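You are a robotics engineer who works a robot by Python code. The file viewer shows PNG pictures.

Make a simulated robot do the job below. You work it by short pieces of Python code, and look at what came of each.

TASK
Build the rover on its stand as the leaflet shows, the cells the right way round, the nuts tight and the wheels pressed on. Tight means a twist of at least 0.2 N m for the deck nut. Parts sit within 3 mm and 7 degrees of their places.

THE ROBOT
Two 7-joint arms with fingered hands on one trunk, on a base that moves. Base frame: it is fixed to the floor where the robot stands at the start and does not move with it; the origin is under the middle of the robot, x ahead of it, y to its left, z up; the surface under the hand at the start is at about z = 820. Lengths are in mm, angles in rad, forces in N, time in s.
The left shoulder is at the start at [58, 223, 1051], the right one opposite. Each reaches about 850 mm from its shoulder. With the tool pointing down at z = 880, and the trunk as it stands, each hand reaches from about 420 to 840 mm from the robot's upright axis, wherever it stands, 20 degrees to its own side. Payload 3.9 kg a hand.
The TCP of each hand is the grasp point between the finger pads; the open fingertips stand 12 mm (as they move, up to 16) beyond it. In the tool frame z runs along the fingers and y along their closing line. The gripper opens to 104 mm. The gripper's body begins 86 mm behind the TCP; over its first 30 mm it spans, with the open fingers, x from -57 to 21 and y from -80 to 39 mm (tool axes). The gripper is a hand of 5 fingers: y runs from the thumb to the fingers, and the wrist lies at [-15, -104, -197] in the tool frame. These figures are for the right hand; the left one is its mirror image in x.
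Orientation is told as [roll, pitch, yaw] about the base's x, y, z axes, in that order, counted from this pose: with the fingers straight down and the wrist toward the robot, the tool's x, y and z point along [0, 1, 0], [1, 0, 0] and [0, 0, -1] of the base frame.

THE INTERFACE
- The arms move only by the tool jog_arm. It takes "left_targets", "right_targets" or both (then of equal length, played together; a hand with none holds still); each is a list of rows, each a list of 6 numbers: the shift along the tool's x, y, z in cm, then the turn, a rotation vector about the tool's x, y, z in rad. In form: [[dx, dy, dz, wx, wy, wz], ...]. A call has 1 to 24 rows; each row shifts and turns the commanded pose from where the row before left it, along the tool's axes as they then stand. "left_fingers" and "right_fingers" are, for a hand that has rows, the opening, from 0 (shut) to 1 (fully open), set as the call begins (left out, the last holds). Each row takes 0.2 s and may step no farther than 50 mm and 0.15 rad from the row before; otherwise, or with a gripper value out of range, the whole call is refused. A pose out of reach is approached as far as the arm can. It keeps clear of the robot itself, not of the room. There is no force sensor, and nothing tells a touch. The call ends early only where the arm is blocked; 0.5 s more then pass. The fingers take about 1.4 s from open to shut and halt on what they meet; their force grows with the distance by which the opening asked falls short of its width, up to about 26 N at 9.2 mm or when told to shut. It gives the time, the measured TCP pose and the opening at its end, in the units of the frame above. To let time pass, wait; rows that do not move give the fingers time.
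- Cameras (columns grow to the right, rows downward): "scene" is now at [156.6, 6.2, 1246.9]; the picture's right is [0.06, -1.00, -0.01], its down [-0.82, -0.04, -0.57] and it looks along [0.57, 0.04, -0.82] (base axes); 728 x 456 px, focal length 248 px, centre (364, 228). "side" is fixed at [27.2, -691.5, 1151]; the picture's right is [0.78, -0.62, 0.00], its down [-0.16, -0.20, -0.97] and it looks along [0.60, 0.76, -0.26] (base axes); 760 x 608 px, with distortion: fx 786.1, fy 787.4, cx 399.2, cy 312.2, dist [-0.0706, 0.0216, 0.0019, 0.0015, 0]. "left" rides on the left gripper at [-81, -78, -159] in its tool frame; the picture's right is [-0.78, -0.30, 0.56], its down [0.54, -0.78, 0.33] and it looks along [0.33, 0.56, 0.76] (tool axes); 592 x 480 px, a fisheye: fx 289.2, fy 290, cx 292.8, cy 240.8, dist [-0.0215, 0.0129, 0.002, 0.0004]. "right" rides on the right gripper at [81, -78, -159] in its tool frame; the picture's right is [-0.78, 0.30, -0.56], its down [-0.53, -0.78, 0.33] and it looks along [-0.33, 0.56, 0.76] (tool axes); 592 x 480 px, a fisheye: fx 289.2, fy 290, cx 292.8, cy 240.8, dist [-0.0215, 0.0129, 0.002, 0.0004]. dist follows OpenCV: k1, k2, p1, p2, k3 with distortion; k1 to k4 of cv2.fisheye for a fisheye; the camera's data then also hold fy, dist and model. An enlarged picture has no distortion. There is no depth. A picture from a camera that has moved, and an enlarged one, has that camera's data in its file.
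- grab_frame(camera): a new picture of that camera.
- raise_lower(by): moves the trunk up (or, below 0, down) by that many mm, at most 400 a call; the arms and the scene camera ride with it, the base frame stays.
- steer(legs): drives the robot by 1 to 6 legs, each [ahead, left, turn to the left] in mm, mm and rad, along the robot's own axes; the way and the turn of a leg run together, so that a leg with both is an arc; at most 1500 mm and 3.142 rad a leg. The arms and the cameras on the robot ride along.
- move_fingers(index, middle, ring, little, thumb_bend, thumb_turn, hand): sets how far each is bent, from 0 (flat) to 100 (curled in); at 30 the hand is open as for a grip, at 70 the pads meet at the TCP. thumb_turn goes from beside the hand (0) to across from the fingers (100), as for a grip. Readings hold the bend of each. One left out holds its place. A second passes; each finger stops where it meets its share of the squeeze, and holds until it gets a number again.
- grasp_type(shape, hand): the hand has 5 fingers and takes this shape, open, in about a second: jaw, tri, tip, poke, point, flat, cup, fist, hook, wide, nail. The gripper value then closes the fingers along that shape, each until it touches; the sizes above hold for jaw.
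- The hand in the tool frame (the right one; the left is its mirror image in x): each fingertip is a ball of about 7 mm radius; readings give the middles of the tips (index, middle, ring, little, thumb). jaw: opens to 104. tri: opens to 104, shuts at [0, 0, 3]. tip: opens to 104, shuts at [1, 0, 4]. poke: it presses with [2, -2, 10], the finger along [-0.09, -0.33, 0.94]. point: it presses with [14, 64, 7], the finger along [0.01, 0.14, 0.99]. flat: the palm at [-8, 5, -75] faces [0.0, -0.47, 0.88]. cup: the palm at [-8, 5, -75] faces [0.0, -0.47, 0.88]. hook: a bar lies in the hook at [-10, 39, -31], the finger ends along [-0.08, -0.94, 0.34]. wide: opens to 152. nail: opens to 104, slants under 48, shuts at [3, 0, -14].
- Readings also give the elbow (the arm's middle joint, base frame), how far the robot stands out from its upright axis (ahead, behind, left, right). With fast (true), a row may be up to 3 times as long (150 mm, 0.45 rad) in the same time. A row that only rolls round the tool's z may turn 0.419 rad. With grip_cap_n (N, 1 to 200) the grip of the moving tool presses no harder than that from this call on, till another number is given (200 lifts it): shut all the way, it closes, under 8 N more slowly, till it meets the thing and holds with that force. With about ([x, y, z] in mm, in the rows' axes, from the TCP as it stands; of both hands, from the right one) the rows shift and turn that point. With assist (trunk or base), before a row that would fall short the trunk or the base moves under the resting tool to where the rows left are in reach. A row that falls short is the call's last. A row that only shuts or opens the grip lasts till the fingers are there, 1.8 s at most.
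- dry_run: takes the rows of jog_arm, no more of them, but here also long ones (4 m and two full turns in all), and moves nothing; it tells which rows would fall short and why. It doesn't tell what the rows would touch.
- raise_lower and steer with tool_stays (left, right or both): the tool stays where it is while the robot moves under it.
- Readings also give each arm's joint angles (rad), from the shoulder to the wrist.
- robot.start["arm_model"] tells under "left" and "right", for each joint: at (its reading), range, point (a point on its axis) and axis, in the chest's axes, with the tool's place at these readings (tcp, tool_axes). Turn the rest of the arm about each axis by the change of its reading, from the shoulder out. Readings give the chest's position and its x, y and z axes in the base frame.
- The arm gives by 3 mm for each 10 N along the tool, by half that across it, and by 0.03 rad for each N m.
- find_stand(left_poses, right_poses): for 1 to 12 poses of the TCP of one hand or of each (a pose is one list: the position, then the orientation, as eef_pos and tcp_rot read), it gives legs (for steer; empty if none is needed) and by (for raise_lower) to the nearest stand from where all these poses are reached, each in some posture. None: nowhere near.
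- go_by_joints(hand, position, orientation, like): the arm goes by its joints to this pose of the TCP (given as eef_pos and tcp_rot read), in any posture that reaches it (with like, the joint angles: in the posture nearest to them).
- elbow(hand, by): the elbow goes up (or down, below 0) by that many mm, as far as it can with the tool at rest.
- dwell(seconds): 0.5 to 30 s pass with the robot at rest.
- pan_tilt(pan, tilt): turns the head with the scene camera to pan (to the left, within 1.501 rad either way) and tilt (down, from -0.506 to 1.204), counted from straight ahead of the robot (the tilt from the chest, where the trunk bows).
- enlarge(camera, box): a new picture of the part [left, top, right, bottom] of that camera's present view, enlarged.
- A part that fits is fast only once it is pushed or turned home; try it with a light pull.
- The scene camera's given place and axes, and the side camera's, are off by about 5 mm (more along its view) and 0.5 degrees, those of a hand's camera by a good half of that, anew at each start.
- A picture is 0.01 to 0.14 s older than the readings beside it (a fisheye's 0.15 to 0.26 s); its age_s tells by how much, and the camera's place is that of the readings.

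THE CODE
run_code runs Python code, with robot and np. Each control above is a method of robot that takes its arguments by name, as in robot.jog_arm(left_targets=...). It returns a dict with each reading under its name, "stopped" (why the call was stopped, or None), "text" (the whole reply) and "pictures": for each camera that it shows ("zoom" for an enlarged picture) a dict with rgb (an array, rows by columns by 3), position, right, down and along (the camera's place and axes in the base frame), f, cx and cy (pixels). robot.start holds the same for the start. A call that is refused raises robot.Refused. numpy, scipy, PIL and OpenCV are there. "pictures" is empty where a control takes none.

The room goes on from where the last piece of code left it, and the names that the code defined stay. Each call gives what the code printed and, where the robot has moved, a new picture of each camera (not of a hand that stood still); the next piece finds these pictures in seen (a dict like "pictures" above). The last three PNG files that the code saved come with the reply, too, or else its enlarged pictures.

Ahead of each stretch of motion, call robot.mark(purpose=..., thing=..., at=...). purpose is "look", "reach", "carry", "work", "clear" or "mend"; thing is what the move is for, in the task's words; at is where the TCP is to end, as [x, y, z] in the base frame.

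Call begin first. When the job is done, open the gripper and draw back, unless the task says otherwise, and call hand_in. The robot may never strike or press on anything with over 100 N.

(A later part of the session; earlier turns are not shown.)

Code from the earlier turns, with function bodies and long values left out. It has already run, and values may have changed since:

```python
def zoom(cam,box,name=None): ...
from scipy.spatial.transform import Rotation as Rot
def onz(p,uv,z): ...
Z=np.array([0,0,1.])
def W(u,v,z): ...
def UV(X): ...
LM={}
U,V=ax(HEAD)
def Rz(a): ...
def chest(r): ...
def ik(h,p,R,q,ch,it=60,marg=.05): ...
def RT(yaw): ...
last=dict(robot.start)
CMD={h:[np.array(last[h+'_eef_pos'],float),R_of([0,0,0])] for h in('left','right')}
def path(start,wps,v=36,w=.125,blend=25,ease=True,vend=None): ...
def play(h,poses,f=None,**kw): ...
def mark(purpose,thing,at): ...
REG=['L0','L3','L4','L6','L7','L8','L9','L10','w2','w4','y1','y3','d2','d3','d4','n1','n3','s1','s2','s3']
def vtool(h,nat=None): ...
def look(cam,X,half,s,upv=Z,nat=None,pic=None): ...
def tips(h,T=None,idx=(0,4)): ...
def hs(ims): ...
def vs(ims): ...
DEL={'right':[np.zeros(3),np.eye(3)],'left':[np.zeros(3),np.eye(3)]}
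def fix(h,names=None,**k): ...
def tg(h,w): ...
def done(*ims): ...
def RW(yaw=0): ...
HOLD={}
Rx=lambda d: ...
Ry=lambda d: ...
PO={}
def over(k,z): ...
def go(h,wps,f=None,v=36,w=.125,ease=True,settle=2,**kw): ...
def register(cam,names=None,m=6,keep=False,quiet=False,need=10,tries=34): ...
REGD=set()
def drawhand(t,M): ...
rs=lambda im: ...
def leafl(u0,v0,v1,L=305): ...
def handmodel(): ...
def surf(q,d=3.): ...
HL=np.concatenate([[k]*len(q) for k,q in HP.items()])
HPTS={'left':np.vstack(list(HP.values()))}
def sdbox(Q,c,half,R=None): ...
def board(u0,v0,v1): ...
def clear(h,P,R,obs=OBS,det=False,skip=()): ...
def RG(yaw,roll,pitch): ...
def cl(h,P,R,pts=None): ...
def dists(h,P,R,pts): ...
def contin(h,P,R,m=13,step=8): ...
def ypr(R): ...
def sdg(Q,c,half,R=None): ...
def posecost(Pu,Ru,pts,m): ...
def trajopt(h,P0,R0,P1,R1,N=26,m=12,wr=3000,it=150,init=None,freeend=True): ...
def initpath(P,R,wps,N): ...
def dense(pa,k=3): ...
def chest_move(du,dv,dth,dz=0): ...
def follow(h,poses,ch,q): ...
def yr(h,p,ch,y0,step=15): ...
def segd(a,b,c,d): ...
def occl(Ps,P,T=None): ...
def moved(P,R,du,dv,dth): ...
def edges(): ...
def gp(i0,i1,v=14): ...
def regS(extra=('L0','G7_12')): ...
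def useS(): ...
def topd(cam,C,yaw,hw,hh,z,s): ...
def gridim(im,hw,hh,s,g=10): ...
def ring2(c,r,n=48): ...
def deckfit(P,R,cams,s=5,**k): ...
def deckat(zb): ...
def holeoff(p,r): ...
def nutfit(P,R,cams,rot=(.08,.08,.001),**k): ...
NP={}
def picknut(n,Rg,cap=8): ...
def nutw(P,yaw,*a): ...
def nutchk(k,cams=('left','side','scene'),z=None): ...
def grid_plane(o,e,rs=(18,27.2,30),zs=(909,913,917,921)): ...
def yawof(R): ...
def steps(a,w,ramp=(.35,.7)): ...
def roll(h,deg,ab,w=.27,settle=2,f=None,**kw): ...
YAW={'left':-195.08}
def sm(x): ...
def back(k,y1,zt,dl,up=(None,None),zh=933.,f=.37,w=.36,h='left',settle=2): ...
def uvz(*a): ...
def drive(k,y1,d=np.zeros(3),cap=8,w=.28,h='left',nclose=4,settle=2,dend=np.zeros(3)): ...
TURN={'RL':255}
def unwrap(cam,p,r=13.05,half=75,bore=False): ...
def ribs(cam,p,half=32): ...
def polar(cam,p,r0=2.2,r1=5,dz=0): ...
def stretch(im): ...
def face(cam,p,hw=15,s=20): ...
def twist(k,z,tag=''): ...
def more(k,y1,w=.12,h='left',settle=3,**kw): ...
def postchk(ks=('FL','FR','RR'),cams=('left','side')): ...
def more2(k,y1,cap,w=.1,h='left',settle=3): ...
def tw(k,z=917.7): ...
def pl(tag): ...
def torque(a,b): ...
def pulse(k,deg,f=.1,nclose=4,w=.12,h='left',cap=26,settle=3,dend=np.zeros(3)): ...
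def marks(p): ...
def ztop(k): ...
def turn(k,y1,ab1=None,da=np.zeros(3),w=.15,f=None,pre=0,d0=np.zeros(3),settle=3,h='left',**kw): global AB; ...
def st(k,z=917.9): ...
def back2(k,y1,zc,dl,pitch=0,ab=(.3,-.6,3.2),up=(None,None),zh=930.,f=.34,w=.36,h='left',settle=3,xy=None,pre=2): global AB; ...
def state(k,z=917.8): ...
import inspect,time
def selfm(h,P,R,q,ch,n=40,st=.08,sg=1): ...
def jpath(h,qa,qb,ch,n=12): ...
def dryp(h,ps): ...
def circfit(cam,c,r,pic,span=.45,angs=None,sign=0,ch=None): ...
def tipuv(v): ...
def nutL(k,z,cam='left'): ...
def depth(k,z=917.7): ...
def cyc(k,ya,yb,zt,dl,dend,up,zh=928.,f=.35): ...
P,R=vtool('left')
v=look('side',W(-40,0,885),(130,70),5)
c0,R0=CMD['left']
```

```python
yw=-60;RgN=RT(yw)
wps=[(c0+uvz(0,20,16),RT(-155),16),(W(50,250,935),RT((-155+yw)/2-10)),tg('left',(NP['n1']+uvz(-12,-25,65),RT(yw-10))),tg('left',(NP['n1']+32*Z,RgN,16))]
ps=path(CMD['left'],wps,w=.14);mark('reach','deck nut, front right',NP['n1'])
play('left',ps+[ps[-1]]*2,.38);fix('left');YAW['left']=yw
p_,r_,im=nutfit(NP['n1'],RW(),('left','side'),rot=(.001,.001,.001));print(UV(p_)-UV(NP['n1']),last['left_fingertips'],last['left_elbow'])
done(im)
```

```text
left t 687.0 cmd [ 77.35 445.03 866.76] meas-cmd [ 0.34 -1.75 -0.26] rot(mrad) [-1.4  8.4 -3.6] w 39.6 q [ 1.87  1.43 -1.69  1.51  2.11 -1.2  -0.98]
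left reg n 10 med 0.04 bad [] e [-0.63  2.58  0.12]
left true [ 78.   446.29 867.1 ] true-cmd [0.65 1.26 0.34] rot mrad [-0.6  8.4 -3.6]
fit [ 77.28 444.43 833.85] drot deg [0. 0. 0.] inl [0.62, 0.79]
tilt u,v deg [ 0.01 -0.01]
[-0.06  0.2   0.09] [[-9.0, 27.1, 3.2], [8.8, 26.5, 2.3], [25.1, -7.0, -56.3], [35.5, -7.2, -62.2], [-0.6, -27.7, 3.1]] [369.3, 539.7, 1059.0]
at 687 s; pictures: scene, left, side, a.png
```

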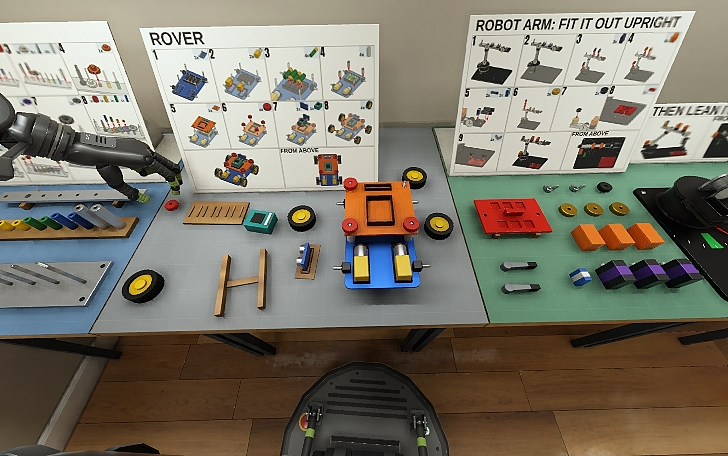

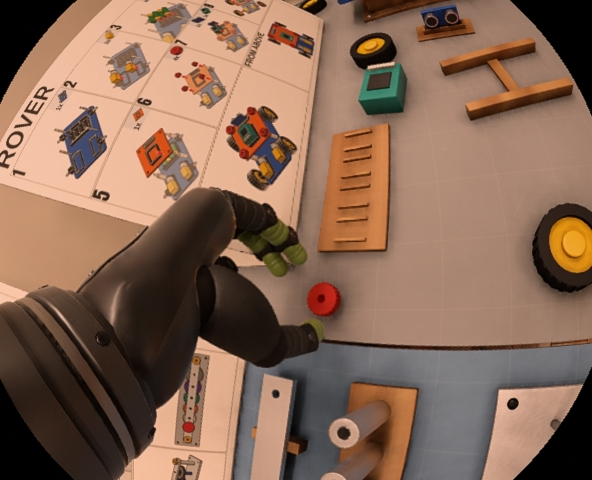

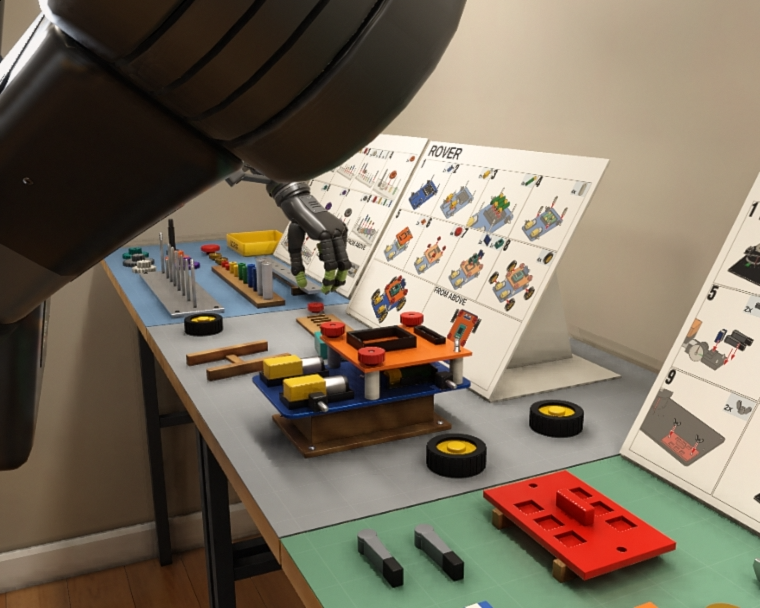

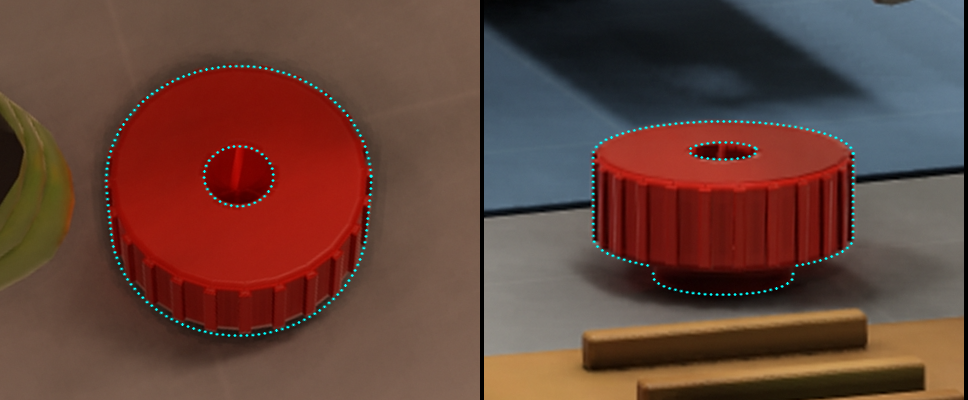

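```python
picknut('n1',RgN);print(last['left_width'])
c0,R0=CMD['left'];mark('carry','deck nut, front right',over('FR',923))
DEL['left']=[uvz(1.5,-1,-.3),Rot.from_rotvec(.004*V).as_matrix()];HOLD['left']=(np.array([-.6,-1.2,1.1]),HOLD['left'][1])
wps=[(c0+12*Z,R0,7),(c0+uvz(-12,-30,70),RT(-55),30),tg('left',nutw(W(40,130,955),0)),tg('left',nutw(W(45,-10,953),28)),tg('left',nutw(over('FR',943),35,18)),tg('left',nutw(over('FR',934.5),35,5))]
ps=path(CMD['left'],wps);t=dryp('left',ps);print(len(ps),t,min(clear('left',*p,skip=('table',)) for p in ps))
ft=np.array(last['left_fingertips'])
if 'every' in t and 31<ft[:2,1].mean()-ft[4,1]<39 and len(ps)<=24:
    play('left',ps+[ps[-1]]*2);YAW['left']=35
    p_,r_,im=nutchk('FR',('left','side'));pc=postchk(('FR',),('side','scene'));print(last['left_elbow']);done(im,pc)
else: done()
```

```text
left t 688.5 cmd [ 76.11 442.98 834.32] meas-cmd [ 1.25 -1.51 -1.12] rot(mrad) [-2.3  7.4 -7.2] w 39.6 q [ 1.8   1.43 -1.71  1.52  2.13 -1.11 -1.03]
left t 689.9 cmd [ 76.11 442.98 834.32] meas-cmd [ 1.27 -1.61 -0.92] rot(mrad) [-2.3  7.4 -7.2] w 19.2 q [ 1.8   1.43 -1.71  1.52  2.13 -1.11 -1.03]
[[-9.1, 14.9, 3.3], [8.1, 15.0, 4.0], [25.1, -7.0, -56.3], [35.5, -7.2, -62.2], [0.0, -20.0, 2.7]]
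19.2
22 every row is in reach 21.8
left t 695.9 cmd [ 46.11 -48.2  935.9 ] meas-cmd [-1.64 -2.49 -2.6 ] rot(mrad) [1.5 0.2 0.3] w 17.7 q [ 2.13 -0.03 -1.74  1.58  1.45 -1.8   2.21]
left reg n 10 med 0.04 bad [] e [ 3.1  -3.34 -1.59]
left true [ 46.37 -52.07 935.46] true-cmd [ 0.26 -3.87 -0.44] rot mrad [ 0.6 -1.2 -0.9]
fit [ 46.25 -51.61 934.95] drot deg [ 0.03 -0.17  0.  ] inl [0.41, 0.47]
tilt u,v deg [-0.88 -0.17]
off [-0.52 -1.19  4.85] top 934.95 in tool [0.45 0.16 0.51]
FR [ 0.83 -0.55  0.04]; 
[499.1, 139.4, 1173.1]
at 696 s; pictures: scene, left, side, a.png, b.png
```

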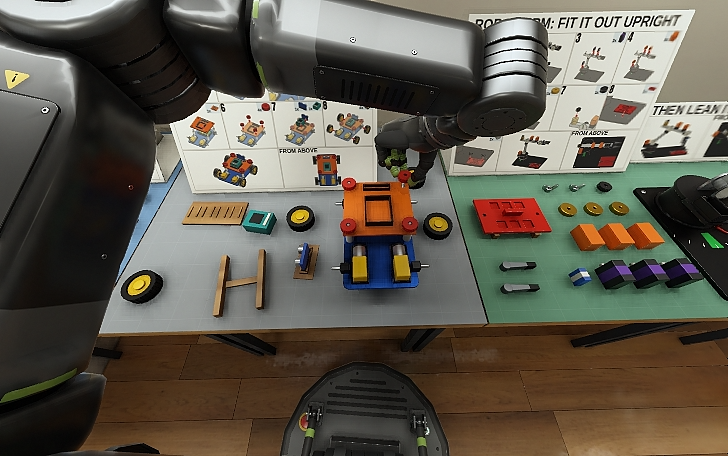

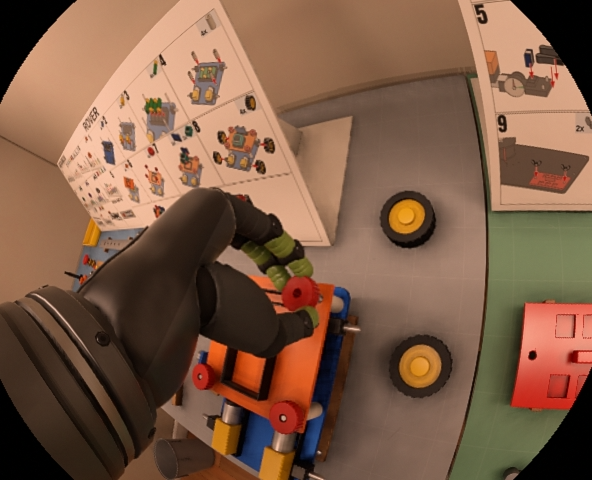

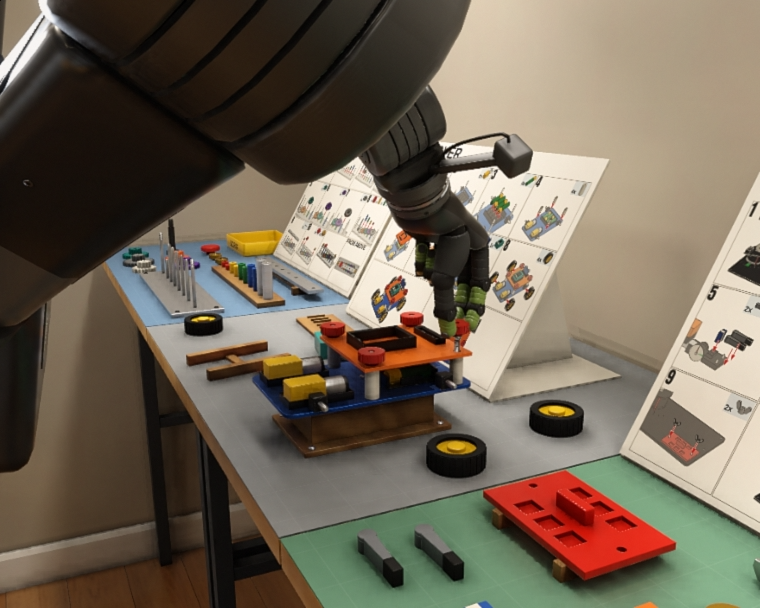

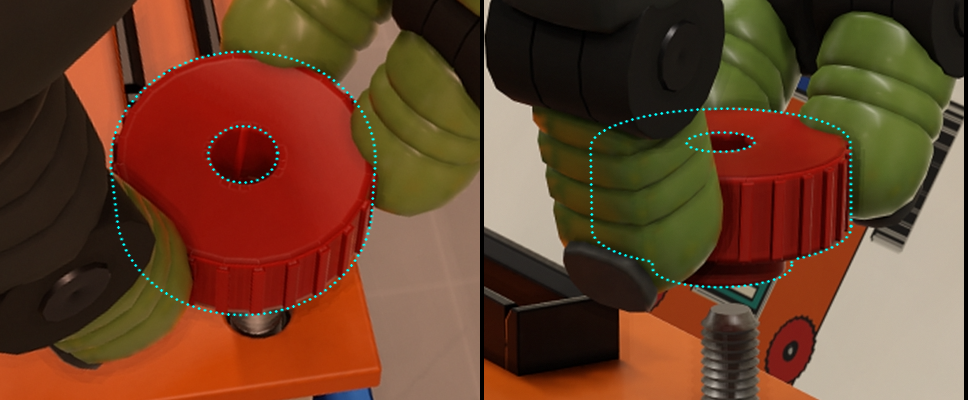

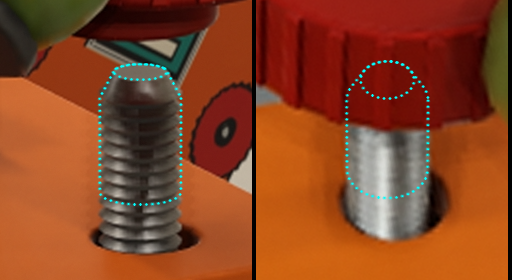

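```python
register('scene',quiet=True)
pb,rb,imb=nutfit(p_,RW()@Ry(2),('left','side','scene'),rot=(.08,.08,.001))
pb,rb,imb=nutfit(pb,rb,('left','side','scene'),rot=(.08,.08,.001))
print(UV(pb)-UV(over('FR',917.1)),UV(pb-13*rb[:,2])-UV(over('FR',917.1)))
pc=postchk(('FR',),('side','scene'))
done(imb,look('side',over('FR',925),(20,16),20)['rgb'])
```

```text
fit [ 46.39 -51.77 935.  ] drot deg [0.02 0.03 0.  ] inl [0.43, 0.36, 0.52]
tilt u,v deg [ 1.81 -1.38]
fit [ 46.34 -51.81 935.02] drot deg [0.05 0.01 0.  ] inl [0.47, 0.36, 0.46]
tilt u,v deg [ 1.81 -1.33]
[-0.63 -1.42 17.92] [-1.04 -1.12  4.93]
FR [ 0.87 -0.48  0.05];
at 696 s; pictures: a.png, b.png
```

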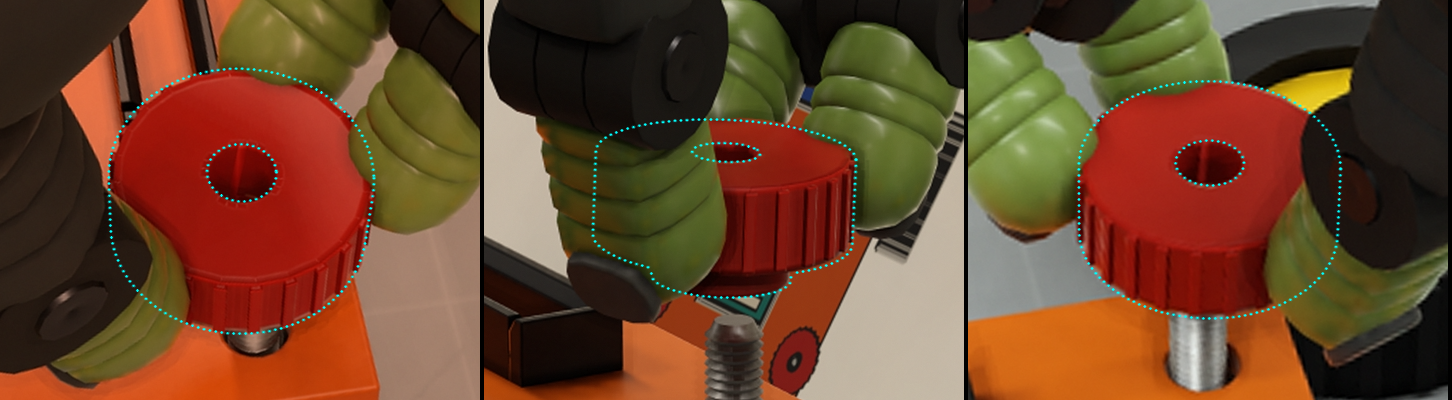

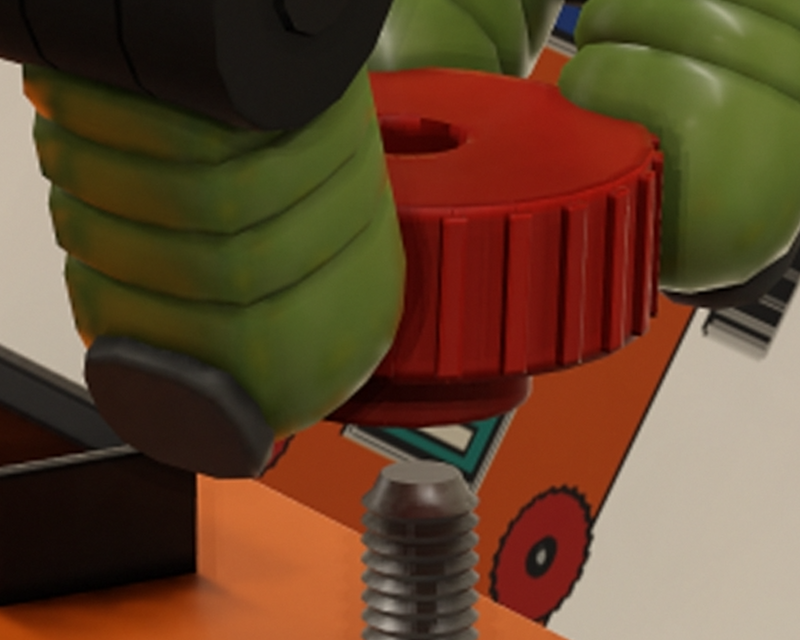

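```python
c0,R0=CMD['left'];c1=c0+uvz(1.9,.8,0)
go('left',[(c1-1.5*Z,R0,2.),(c1-4*Z,R0,2.)],settle=2)
fix('left');pb,rb,imb=nutfit(pb+uvz(1.9,.8,-4),rb,('left','side','scene'),rot=(.03,.03,.001))
e=UV(pb-13*rb[:,2])-UV(over('FR',917.1))-[.87,-.48,0];print(e)
if np.linalg.norm(e[:2])<1.0:
    c1=CMD['left'][0]-uvz(e[0],e[1],0)*.7
    go('left',[(c1-(pb[2]-921.8)*Z,R0,2.6)],settle=2)
    p_,r_,imb=nutchk('FR',('left','side','scene'),z=922);print(UV(p_))
done(imb)
```

```text
left t 697.3 cmd [ 48.01 -47.4  931.9 ] meas-cmd [-1.64 -3.08 -2.3 ] rot(mrad) [1.5 0.2 0.3] w 17.7 q [ 2.12 -0.02 -1.75  1.58  1.45 -1.8   2.21]
left reg n 10 med 0.06 bad [] e [ 1.81 -3.25 -0.3 ]
left true [ 48.43 -50.05 931.22] true-cmd [ 0.42 -2.65 -0.68] rot mrad [ 1.  -0.9 -0.8]
fit [ 48.26 -50.1  930.8 ] drot deg [-0.04  0.06  0.  ] inl [0.42, 0.4, 0.57]
tilt u,v deg [ 2.32 -1.34]
[-0.11  1.07  0.71]
at 697 s; pictures: scene, left, side, a.png
```

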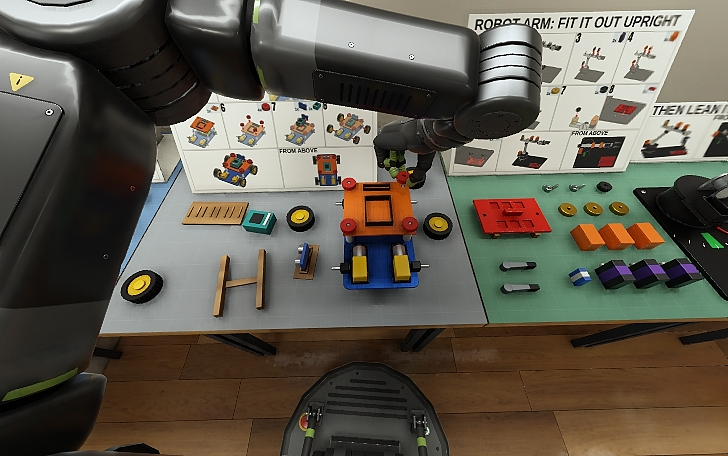

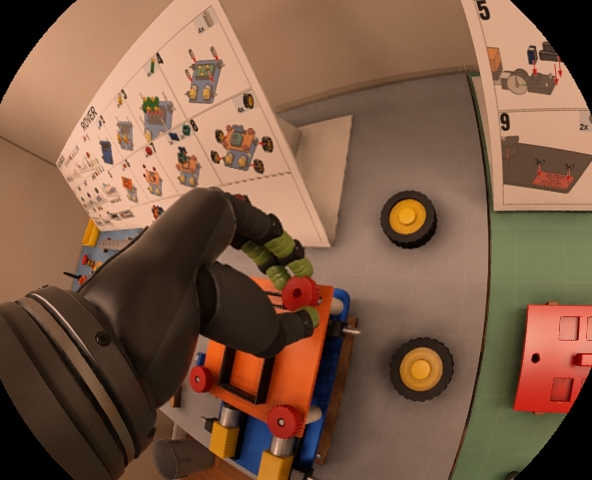

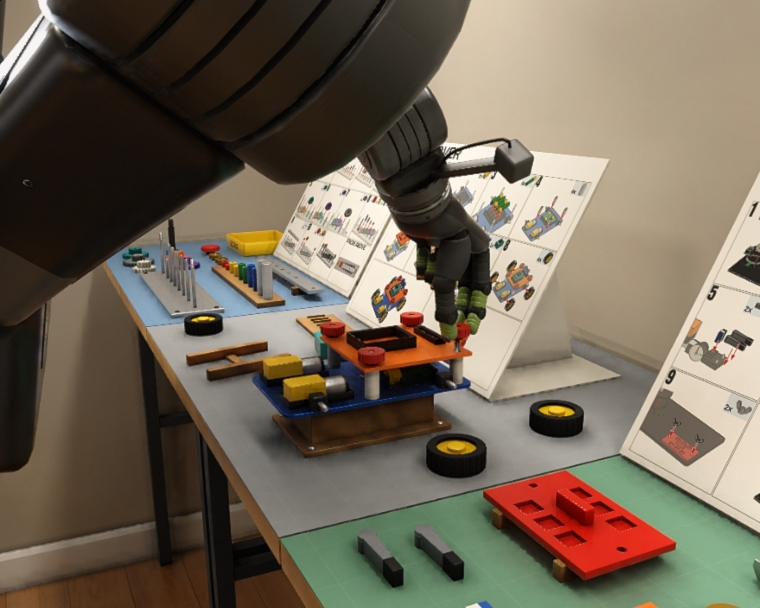

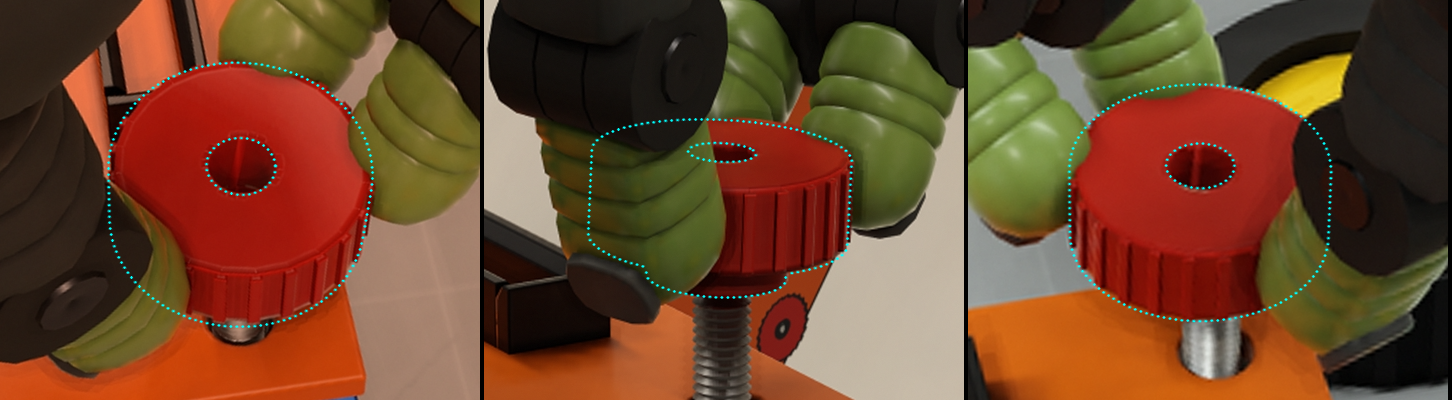

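```python
c1=CMD['left'][0]+uvz(-.1,-.95,0)
go('left',[(c1-.4*Z,R0,.6),(c1-(pb[2]-921.9)*Z,R0,2.4)],settle=2)
p_,r_,imb=nutchk('FR',('left','side','scene'),z=922);print(UV(p_))
c0,R0=CMD['left'];Pt,Rt=vtool('left');AB=Rt.T@(p_-4*Z-Pt);print(AB);a0=c0+R0@AB
for y1 in(-200,-210,-220):
    ps=[(a0-Rz(np.radians(y-35))@R0@AB,Rz(np.radians(y-35))@R0) for y in np.linspace(35,y1,20)[1:]];print(y1,dryp('left',ps)[:200],min(clear('left',*p) for p in ps))
done(imb)
```

```text
left t 699.2 cmd [ 47.91 -48.35 923.  ] meas-cmd [-0.89 -1.38 -1.9 ] rot(mrad) [1.5 0.2 0.3] w 17.9 q [ 2.11 -0.03 -1.75  1.58  1.43 -1.79  2.22]
left reg n 10 med 0.05 bad [] e [ 1.31 -2.55  0.33]
left true [ 48.34 -51.16 922.17] true-cmd [ 0.43 -2.8  -0.83] rot mrad [ 0.9 -1.4 -0.9]
fit [ 47.83 -50.8  921.92] drot deg [-0.07  0.15  0.  ] inl [0.46, 0.43, 0.59]
tilt u,v deg [1.28 0.4 ]
off [ 0.57 -0.5  -8.18] top 921.92 in tool [ 0.59 -0.22  0.25]
[ 47.83 -50.8  921.92]
[ 0.6  -0.24  4.25]
-200 every row is in reach 70.3
-210 left hand would fall short: row 19 (row 19: the arm would meet the robot's body; short by 1.0 mm and 0.14 rad; no clear posture reaches the last pose from here; it does with the base 100.0 mm ahead an 70.3
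-220 left hand would fall short: row 18, 19 (row 18: the arm would meet the robot's body; short by 1.0 mm and 0.087 rad; no clear posture reaches the last pose from here; it does with the base 100.0 mm ahe 70.3
at 699 s; pictures: scene, left, side, a.png
```

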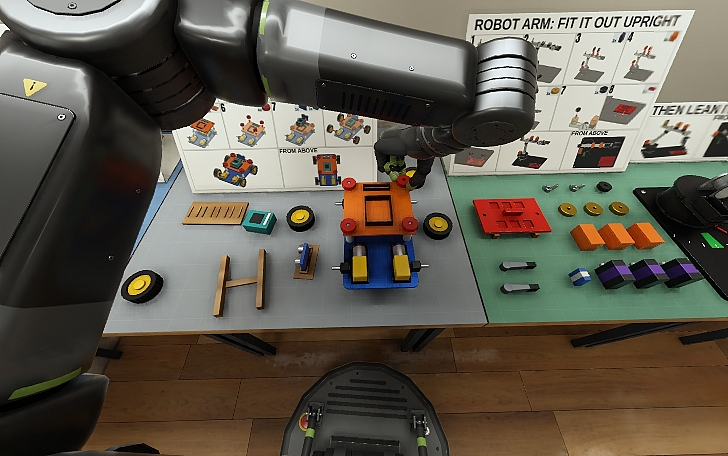

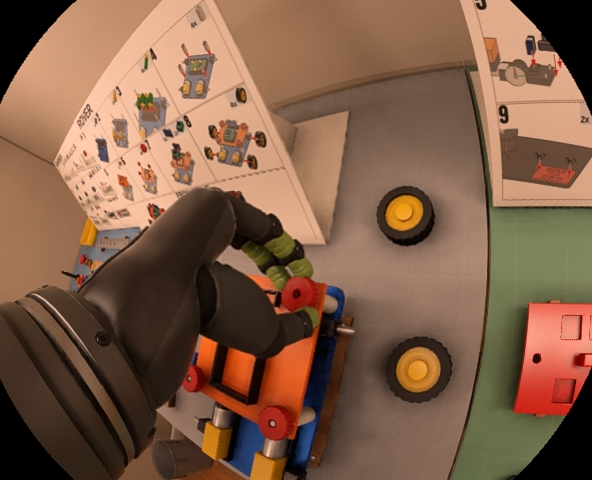

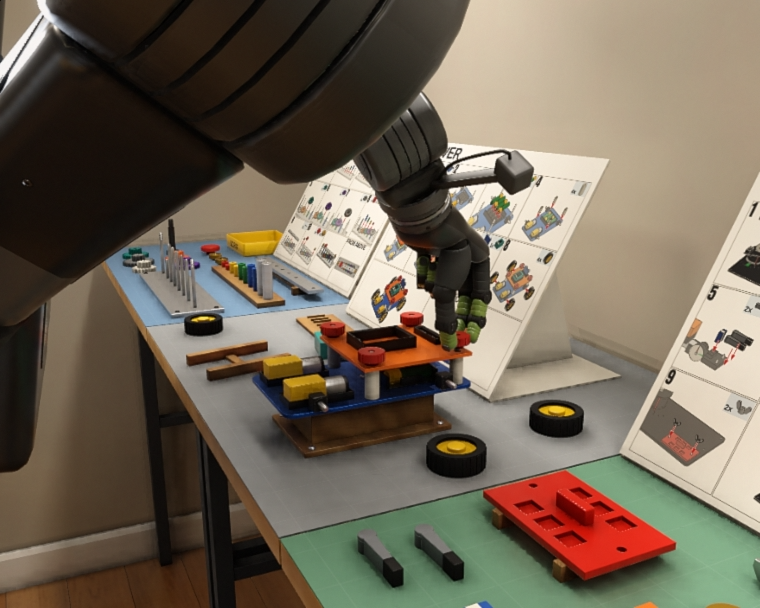

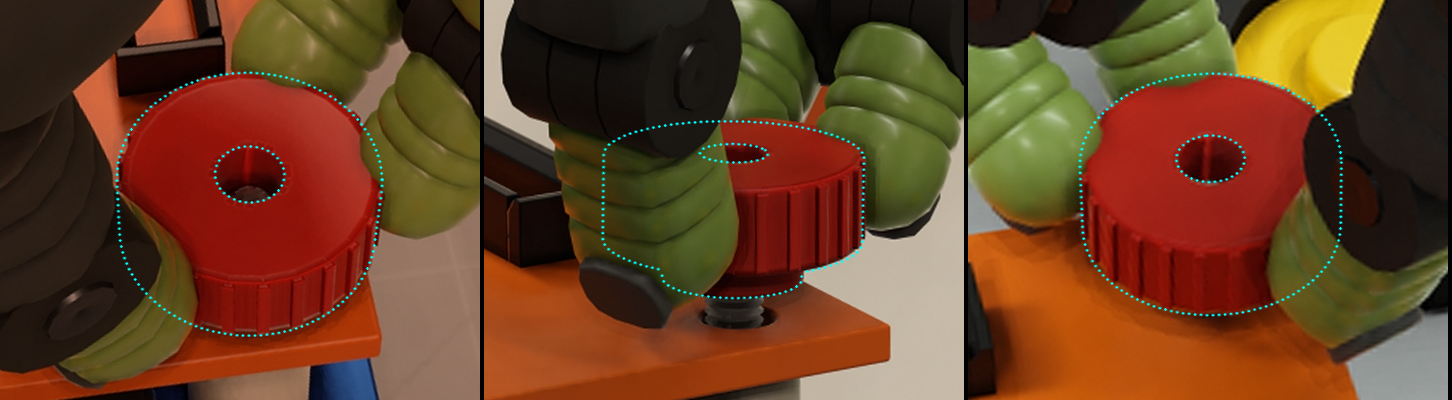

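```python
TURN['FR']=0;YAW['left']=35;AB=np.array([.3,-.4,0.]);mark('work','deck nut, front right',over('FR',922))
drive('FR',-199,nclose=0,dend=uvz(0,0,-.4))
p_,r_,im=nutchk('FR',('left','side'),z=921.3);print(UV(p_),last['left_elbow'],last['left_fingertips']);done(im)
```

```text
left t 703.5 cmd [ 47.13 -47.92 922.6 ] meas-cmd [-1.72 -2.87 -0.7 ] rot(mrad) [-4.9 14.1 -4.7] w 16.4 q [ 2.1  -0.32 -2.3   0.62  2.78 -2.01 -2.61]
left reg n 10 med 0.06 bad [] e [-0.31  1.22 -0.59]
left true [ 46.9  -51.48 922.52] true-cmd [-0.23 -3.56 -0.08] rot mrad [-5.8 13.2 -2.8]
fit [ 47.06 -51.06 921.36] drot deg [ 0.01 -0.05  0.  ] inl [0.44, 0.68]
tilt u,v deg [-0.91 -0.31]
off [ 0.3  -0.6  -8.74] top 921.36 in tool [-0.46 -0.02  1.15]
[ 47.06 -51.06 921.36] [460.3, 55.2, 1146.5] [[-9.6, 13.4, 3.7], [8.4, 15.3, 3.8], [24.0, -3.8, -65.4], [36.5, -5.1, -71.0], [1.0, -17.1, 3.0]]
at 703 s; pictures: scene, left, side, a.png
```

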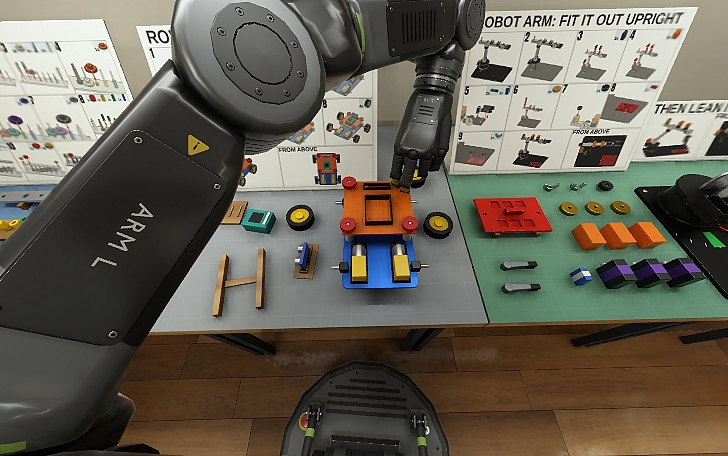

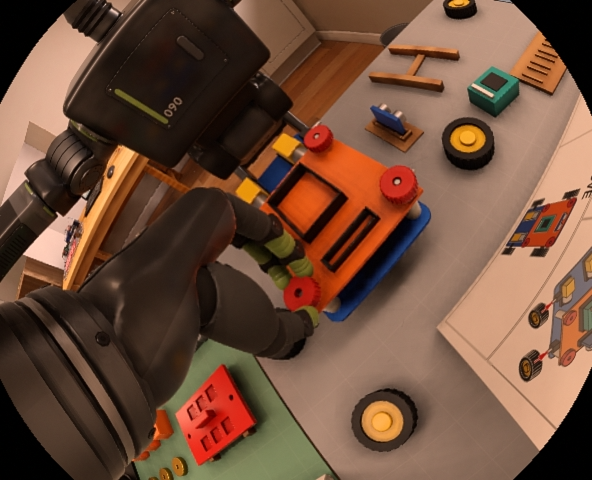

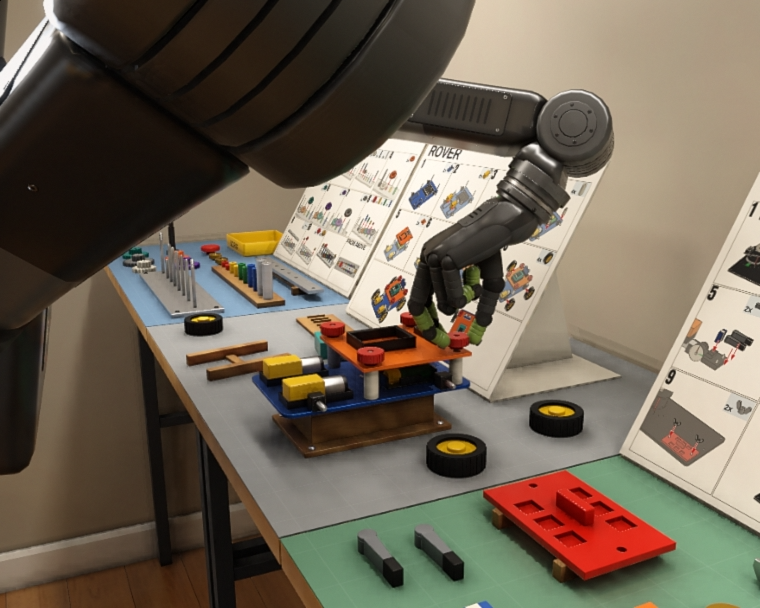

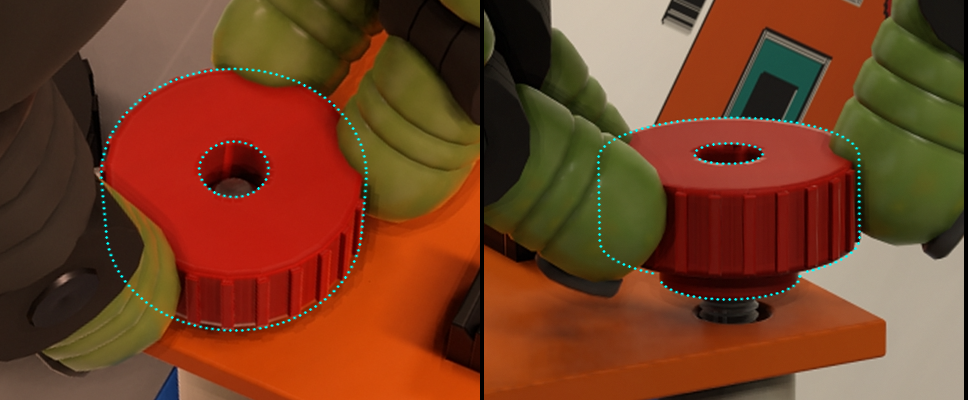

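```python
AB=np.array([-.1,-.6,0.]);dlFR=uvz(.2,-2.2,-.8)
for zt in(921.6,921.2):
    ok=cyc('FR',50,-197,zt,dlFR,uvz(.2,.4,-.2),(-135,-35),f=.34)
    if not ok: break
p_,r_,im=nutchk('FR',('left','side'),z=920.);print(UV(p_),TURN);done(im)
```

```text
left t 708.7 cmd [ 47.08 -47.66 922.4 ] meas-cmd [-1.72 -1.92 -2.  ] rot(mrad) [ 1.5 -1.3 -1.5] w 34.7 q [ 2.39 -0.2  -2.1   1.45  1.88 -1.56  2.35]
left t 714.3 cmd [ 46.37 -47.7  922.2 ] meas-cmd [-1.5  -1.98 -2.3 ] rot(mrad) [ 3.3  7.3 -6.7] w 17.6 q [ 2.06 -0.27 -2.13  0.65  2.64 -2.01 -2.51]
[472.1, 65.8, 1137.9] [-9.1, 14.2, 3.8] [7.7, 14.9, 3.4] [0.4, -17.9, 3.0]
left t 719.3 cmd [ 47.08 -47.66 922.  ] meas-cmd [-2.59 -0.78 -0.7 ] rot(mrad) [ 1.9  2.3 -8.5] w 36.0 q [ 2.48 -0.25 -2.19  1.46  1.99 -1.47  2.31]
left t 724.9 cmd [ 46.37 -47.7  921.8 ] meas-cmd [-3.1  -2.63  0.  ] rot(mrad) [-1.5  8.8 -3.7] w 17.4 q [ 2.05 -0.25 -2.07  0.67  2.6  -2.   -2.48]
[473.6, 72.8, 1137.8] [-7.5, 15.2, 3.9] [8.5, 13.2, 4.4] [-1.8, -18.6, 2.9]
left reg n 10 med 0.05 bad [] e [-0.94  2.01 -0.01]
left true [ 44.98 -50.84 922.35] true-cmd [-1.39 -3.13  0.55] rot mrad [-2.6  9.6 -2.9]
fit [ 46.9  -49.76 919.98] drot deg [-0.   -0.05  0.  ] inl [0.43, 0.68]
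tilt u,v deg [-0.81 -0.35]
off [  0.11   0.71 -10.12] top 919.98 in tool [-1.61 -1.53  2.36]
[ 46.9  -49.76 919.98] {'RL': 1826, 'RR': 1630, 'FL': 1524, 'FR': 728}
at 725 s; pictures: scene, side, a.png
```

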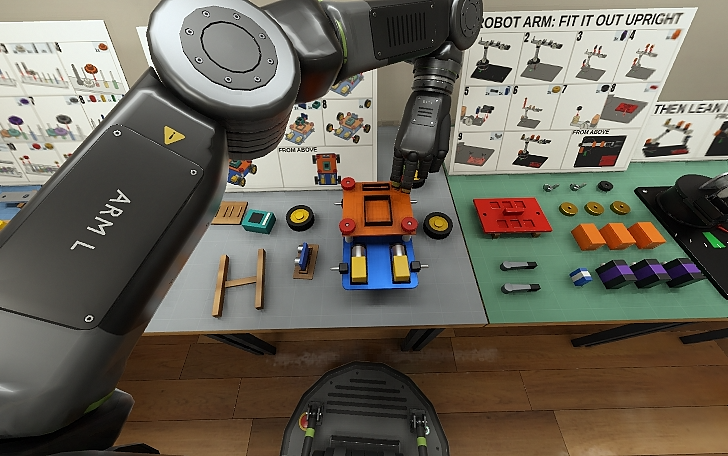

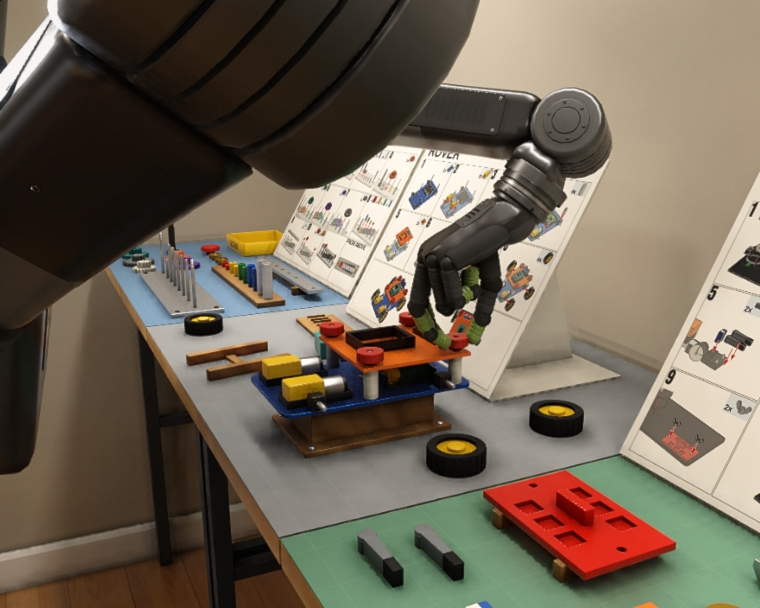

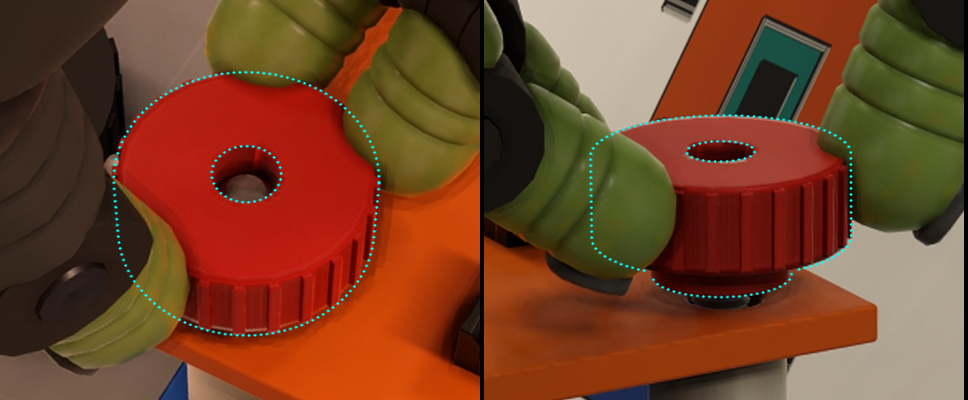

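```python
dlFR=uvz(.1,-2.4,-.8)
for zt in(920.4,920.0,919.7):
    ok=cyc('FR',50,-197,zt,dlFR,uvz(.7,.3,-.4),(-135,-35),f=.34,zh=927.5)
    if not ok: break
p_,r_,im=nutchk('FR',('left','side'),z=918.);print(UV(p_),TURN);s0=st('FR',p_[2]);d=depth('FR',p_[2]);d2=depth('FL');done(im,vs([s0['im'],hs([d,d2])]))
```

```text
left t 730.0 cmd [ 47.18 -47.46 921.2 ] meas-cmd [-2.04 -1.14 -1.2 ] rot(mrad) [ 0.6  0.8 -5.5] w 33.5 q [ 2.43 -0.21 -2.12  1.46  1.92 -1.53  2.34]
left t 735.8 cmd [ 46.97 -47.6  920.8 ] meas-cmd [-2.76 -2.84 -0.5 ] rot(mrad) [-0.7  4.4 -3.7] w 17.4 q [ 2.05 -0.25 -2.06  0.68  2.58 -2.   -2.47]
[473.6, 71.4, 1138.2] [-9.1, 15.0, 4.6] [9.4, 13.5, 3.9] [0.0, -17.6, 3.2]
left t 740.8 cmd [ 47.18 -47.46 920.8 ] meas-cmd [-2.47 -2.46 -1.5 ] rot(mrad) [ 2.1  0.9 -6.5] w 35.1 q [ 2.41 -0.21 -2.12  1.46  1.91 -1.53  2.35]
left t 746.8 cmd [ 46.97 -47.6  920.4 ] meas-cmd [-2.52 -4.42 -0.5 ] rot(mrad) [ 2.7  5.4 -1.7] w 18.2 q [ 2.05 -0.26 -2.09  0.65  2.61 -2.01 -2.49]
[471.4, 66.5, 1135.4] [-9.0, 15.2, 3.8] [9.4, 16.1, 4.6] [-0.3, -16.4, 2.9]
left t 752.2 cmd [ 47.18 -47.46 920.5 ] meas-cmd [-3.13 -1.28 -0.8 ] rot(mrad) [ 0.8 -0.6 -3.5] w 34.7 q [ 2.34 -0.17 -2.04  1.46  1.82 -1.62  2.38]
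left t 757.7 cmd [ 46.97 -47.6  920.1 ] meas-cmd [-2.85 -2.86 -1.  ] rot(mrad) [-2.8 11.3 -5.7] w 17.8 q [ 2.04 -0.26 -2.08  0.66  2.6  -2.01 -2.49]
[475.7, 69.4, 1134.0] [-9.5, 14.5, 4.1] [8.1, 13.6, 2.1] [0.1, -17.7, 2.6]
left reg n 10 med 0.04 bad [] e [-0.15  0.9  -0.59]
left true [ 46.67 -50.57 920.18] true-cmd [-0.29 -2.97  0.08] rot mrad [-3.5  6.6 -0.9]
fit [ 47.81 -50.16 917.9 ] drot deg [ 0.07 -0.07  0.  ] inl [0.44, 0.51]
tilt u,v deg [-0.87 -1.22]
off [  1.04   0.5  -12.19] top 917.9 in tool [-0.73 -0.98  2.27]
[ 47.81 -50.16 917.9 ] {'RL': 1826, 'RR': 1630, 'FL': 1524, 'FR': 1469}
yaw -197 twist -0.9 d [-0.29 -2.97  0.08] axis in tool [-0.84 -1.06  6.87] rib 9.5 tips [-9.5 14.5  4.1] [ 8.1 13.6  2.1] [  0.1 -17.7   2.6] z [916.1, 918.2, 917.5]
   nut [ 47.88 -50.1 ] marks 85.3 q 0.49
FR depth 0.924 cross 0.006  r 3.38 1.98 e 0.016 0.011 tan 0.70
FL depth 0.889 cross -0.005  r 3.39 1.99 e 0.008 0.009 tan 0.68
at 758 s; pictures: scene, side, a.png, b.png
```

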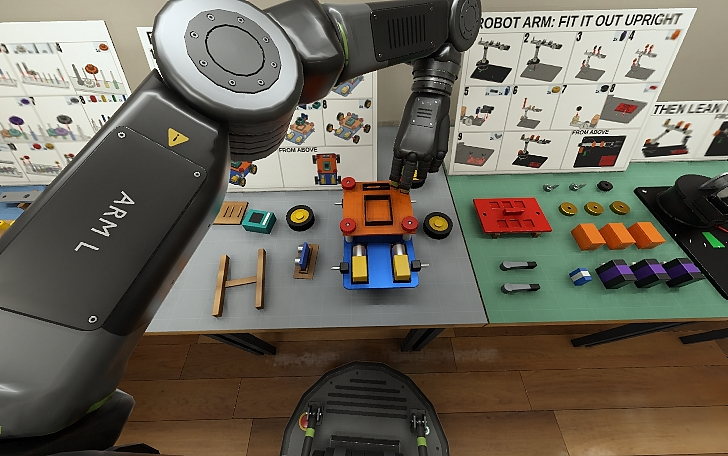

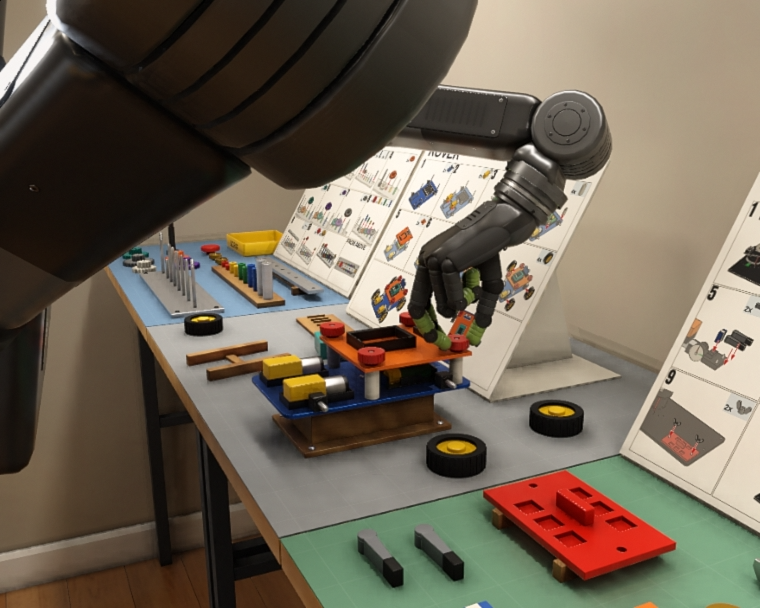

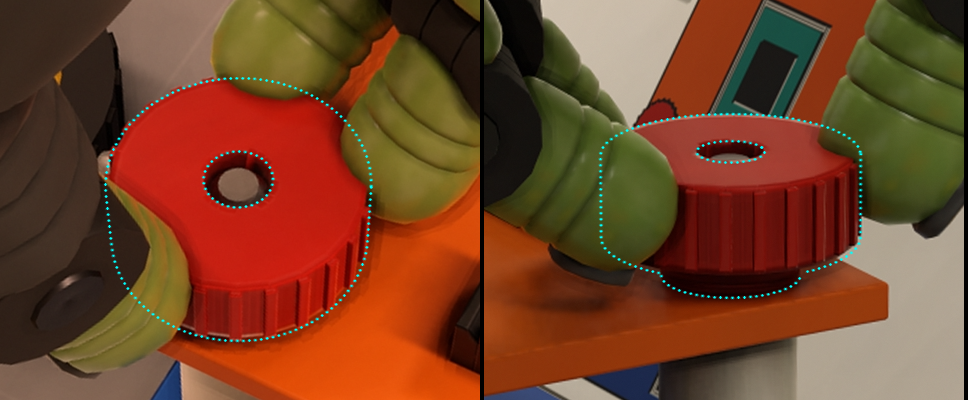

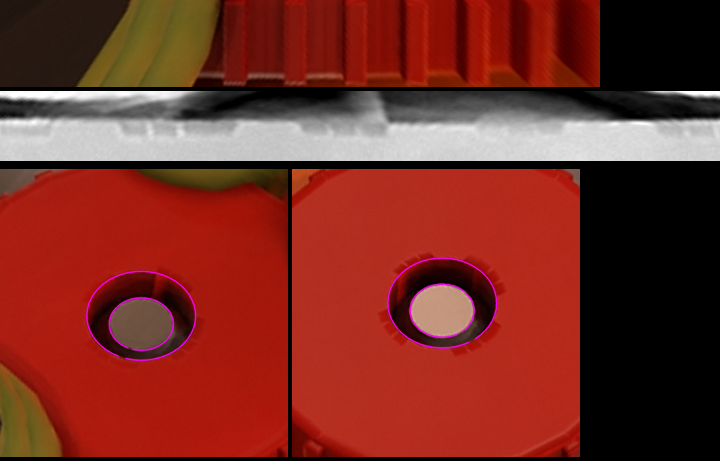

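```python
print(HPTS['right'].shape,set(HL))
for k in set(HL): Q=HPTS['right'][HL==k];print(k,Q.min(0).round(0),Q.max(0).round(0))
done()
```

```text
(21247, 3) {np.str_('index3'), np.str_('hypo'), np.str_('thumb3'), np.str_('palm'), np.str_('flange'), np.str_('index2'), np.str_('stalk'), np.str_('wrist'), np.str_('index'), np.str_('curl'), np.str_('thumb'), np.str_('cam'), np.str_('thumb2')}
index3 [ -8.  14. -19.] [10. 39. 12.]
hypo [ -56.  -42. -120.] [-29.  28. -65.]
thumb3 [-10. -44. -28.] [ 10. -14.  11.]
palm [ -47.  -63. -137.] [ 21.  37. -65.]
flange [ -47. -103. -181.] [  17.  -29. -111.]
index2 [ -6.  23. -40.] [14. 43. -3.]
stalk [  -2.  -93. -177.] [  93.  -67. -150.]
wrist [ -62. -152. -245.] [  33.  -57. -149.]
index [ -4.  19. -79.] [ 19.  43. -22.]
curl [-54. -15. -81.] [ -0.  39. -21.]
thumb [ -14.  -51. -106.] [ 14. -19. -50.]
cam [  64. -106. -190.] [ 107.  -64. -147.]
thumb2 [-10. -49. -62.] [ 10. -24.  -8.]
at 758 s; pictures: a.png
```

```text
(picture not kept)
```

```python
from scipy.spatial import cKDTree
RV=dict(deck=(np.array([0,0,903.]),np.array([60,61,2.]),None),sock=(np.array([-14,0,911.]),np.array([30,24,6.]),None),slot=(np.array([42.5,0,908.5]),np.array([6.5,26,3.5]),None),
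  mL=(np.array([-96,37,882.]),np.array([35,14,11.]),None),mR=(np.array([-96,-37,882.]),np.array([35,14,11.]),None))
for k in PO: RV['n'+k]=(UV(over(k,911.5)),np.array([13,13,6.5]),None)
def hh(Pl,Rl,Pr,Rr):
    a=Pl+HPTS['left'][::3]@Rl.T;b=Pr+HPTS['right'][::3]@Rr.T;d,i=cKDTree(a).query(b);j=d.argmin();return round(d[j],1),str(HL[::3][i[j]]),str(HL[::3][j])
qr=np.array(last['right_joint angles']);ql=np.array(last['left_joint angles']);ch=chest(last)
for u_,yw in((-100,0),(-100,15),(-100,30),(-100,45)):
    Pr=W(u_,0,883.5);Rr=RT(yw);c=clear('right',Pr,Rr,RV,det=True);q,e,Ps=ik('right',Pr,Rr,qr,ch,150)
    print(yw,{k:v for k,v in c.items() if v[0]<14},[hh(over(k,917),RT(y)@Rx(-6),Pr,Rr) for k in('FR','FL') for y in(-140,-195)],round(e,1),q,UV(Ps[3]).round(0),occl(Ps,Pr,over('FR',915)),occl(Ps,Pr,over('FL',915)))
print(UV(np.array(last['left_elbow'])),UV(np.array(last['right_elbow'])),UV(ch[0]))
done()
```

```text
0 {'deck': (-0.7, 'index2'), 'sock': (13.1, 'index'), 'mL': (13.1, 'index2'), 'mR': (13.6, 'thumb3'), 'nRR': (7.6, 'curl')} [(np.float64(83.6), 'index2', 'curl'), (np.float64(74.6), 'index2', 'curl'), (np.float64(76.5), 'index2', 'index'), (np.float64(73.6), 'curl', 'index')] 0.0 [ 2.1   0.28 -1.71  2.42  1.2  -1.59  2.08] [ -99. -288. 1161.] [143, 152, 157] [121, 135, 124]
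15 {'deck': (1.0, 'index2'), 'mL': (5.2, 'index2'), 'mR': (5.6, 'thumb3'), 'nRR': (4.0, 'curl')} [(np.float64(75.9), 'index2', 'curl'), (np.float64(69.5), 'index2', 'curl'), (np.float64(77.9), 'index2', 'index'), (np.float64(74.4), 'curl', 'curl')] 0.1 [ 2.05  0.4  -1.69  2.46  1.11 -1.47  1.79] [-107. -325. 1141.] [116, 124, 157] [97, 110, 123]
30 {'deck': (3.5, 'curl'), 'sock': (10.7, 'curl'), 'mL': (-1.5, 'index2'), 'mR': (-1.2, 'thumb3'), 'nRL': (11.5, 'index'), 'nRR': (3.9, 'curl')} [(np.float64(70.3), 'index', 'hypo'), (np.float64(61.7), 'index2', 'curl'), (np.float64(76.0), 'index2', 'curl'), (np.float64(71.7), 'curl', 'curl')] 1.8 [ 1.91  0.51 -1.59  2.46  1.08 -1.37  1.42] [-115. -360. 1100.] [70, 76, 157] [55, 69, 120]
45 {'deck': (3.7, 'curl'), 'sock': (6.9, 'curl'), 'mL': (-5.5, 'index3'), 'mR': (-5.4, 'thumb3'), 'nRL': (12.5, 'index'), 'nRR': (9.2, 'curl')} [(np.float64(68.9), 'index', 'hypo'), (np.float64(57.2), 'index', 'hypo'), (np.float64(71.6), 'index', 'curl'), (np.float64(65.8), 'curl', 'curl')] 0.4 [ 1.94  0.61 -1.63  2.44  1.15 -1.14  1.1 ] [-133. -385. 1103.] [65, 69, 155] [51, 64, 114]
[ -62.56  133.19 1134.  ] [-268.59 -458.88 1185.7 ] [-411.8    34.94 1056.4 ]
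at 758 s; pictures: a.png
```

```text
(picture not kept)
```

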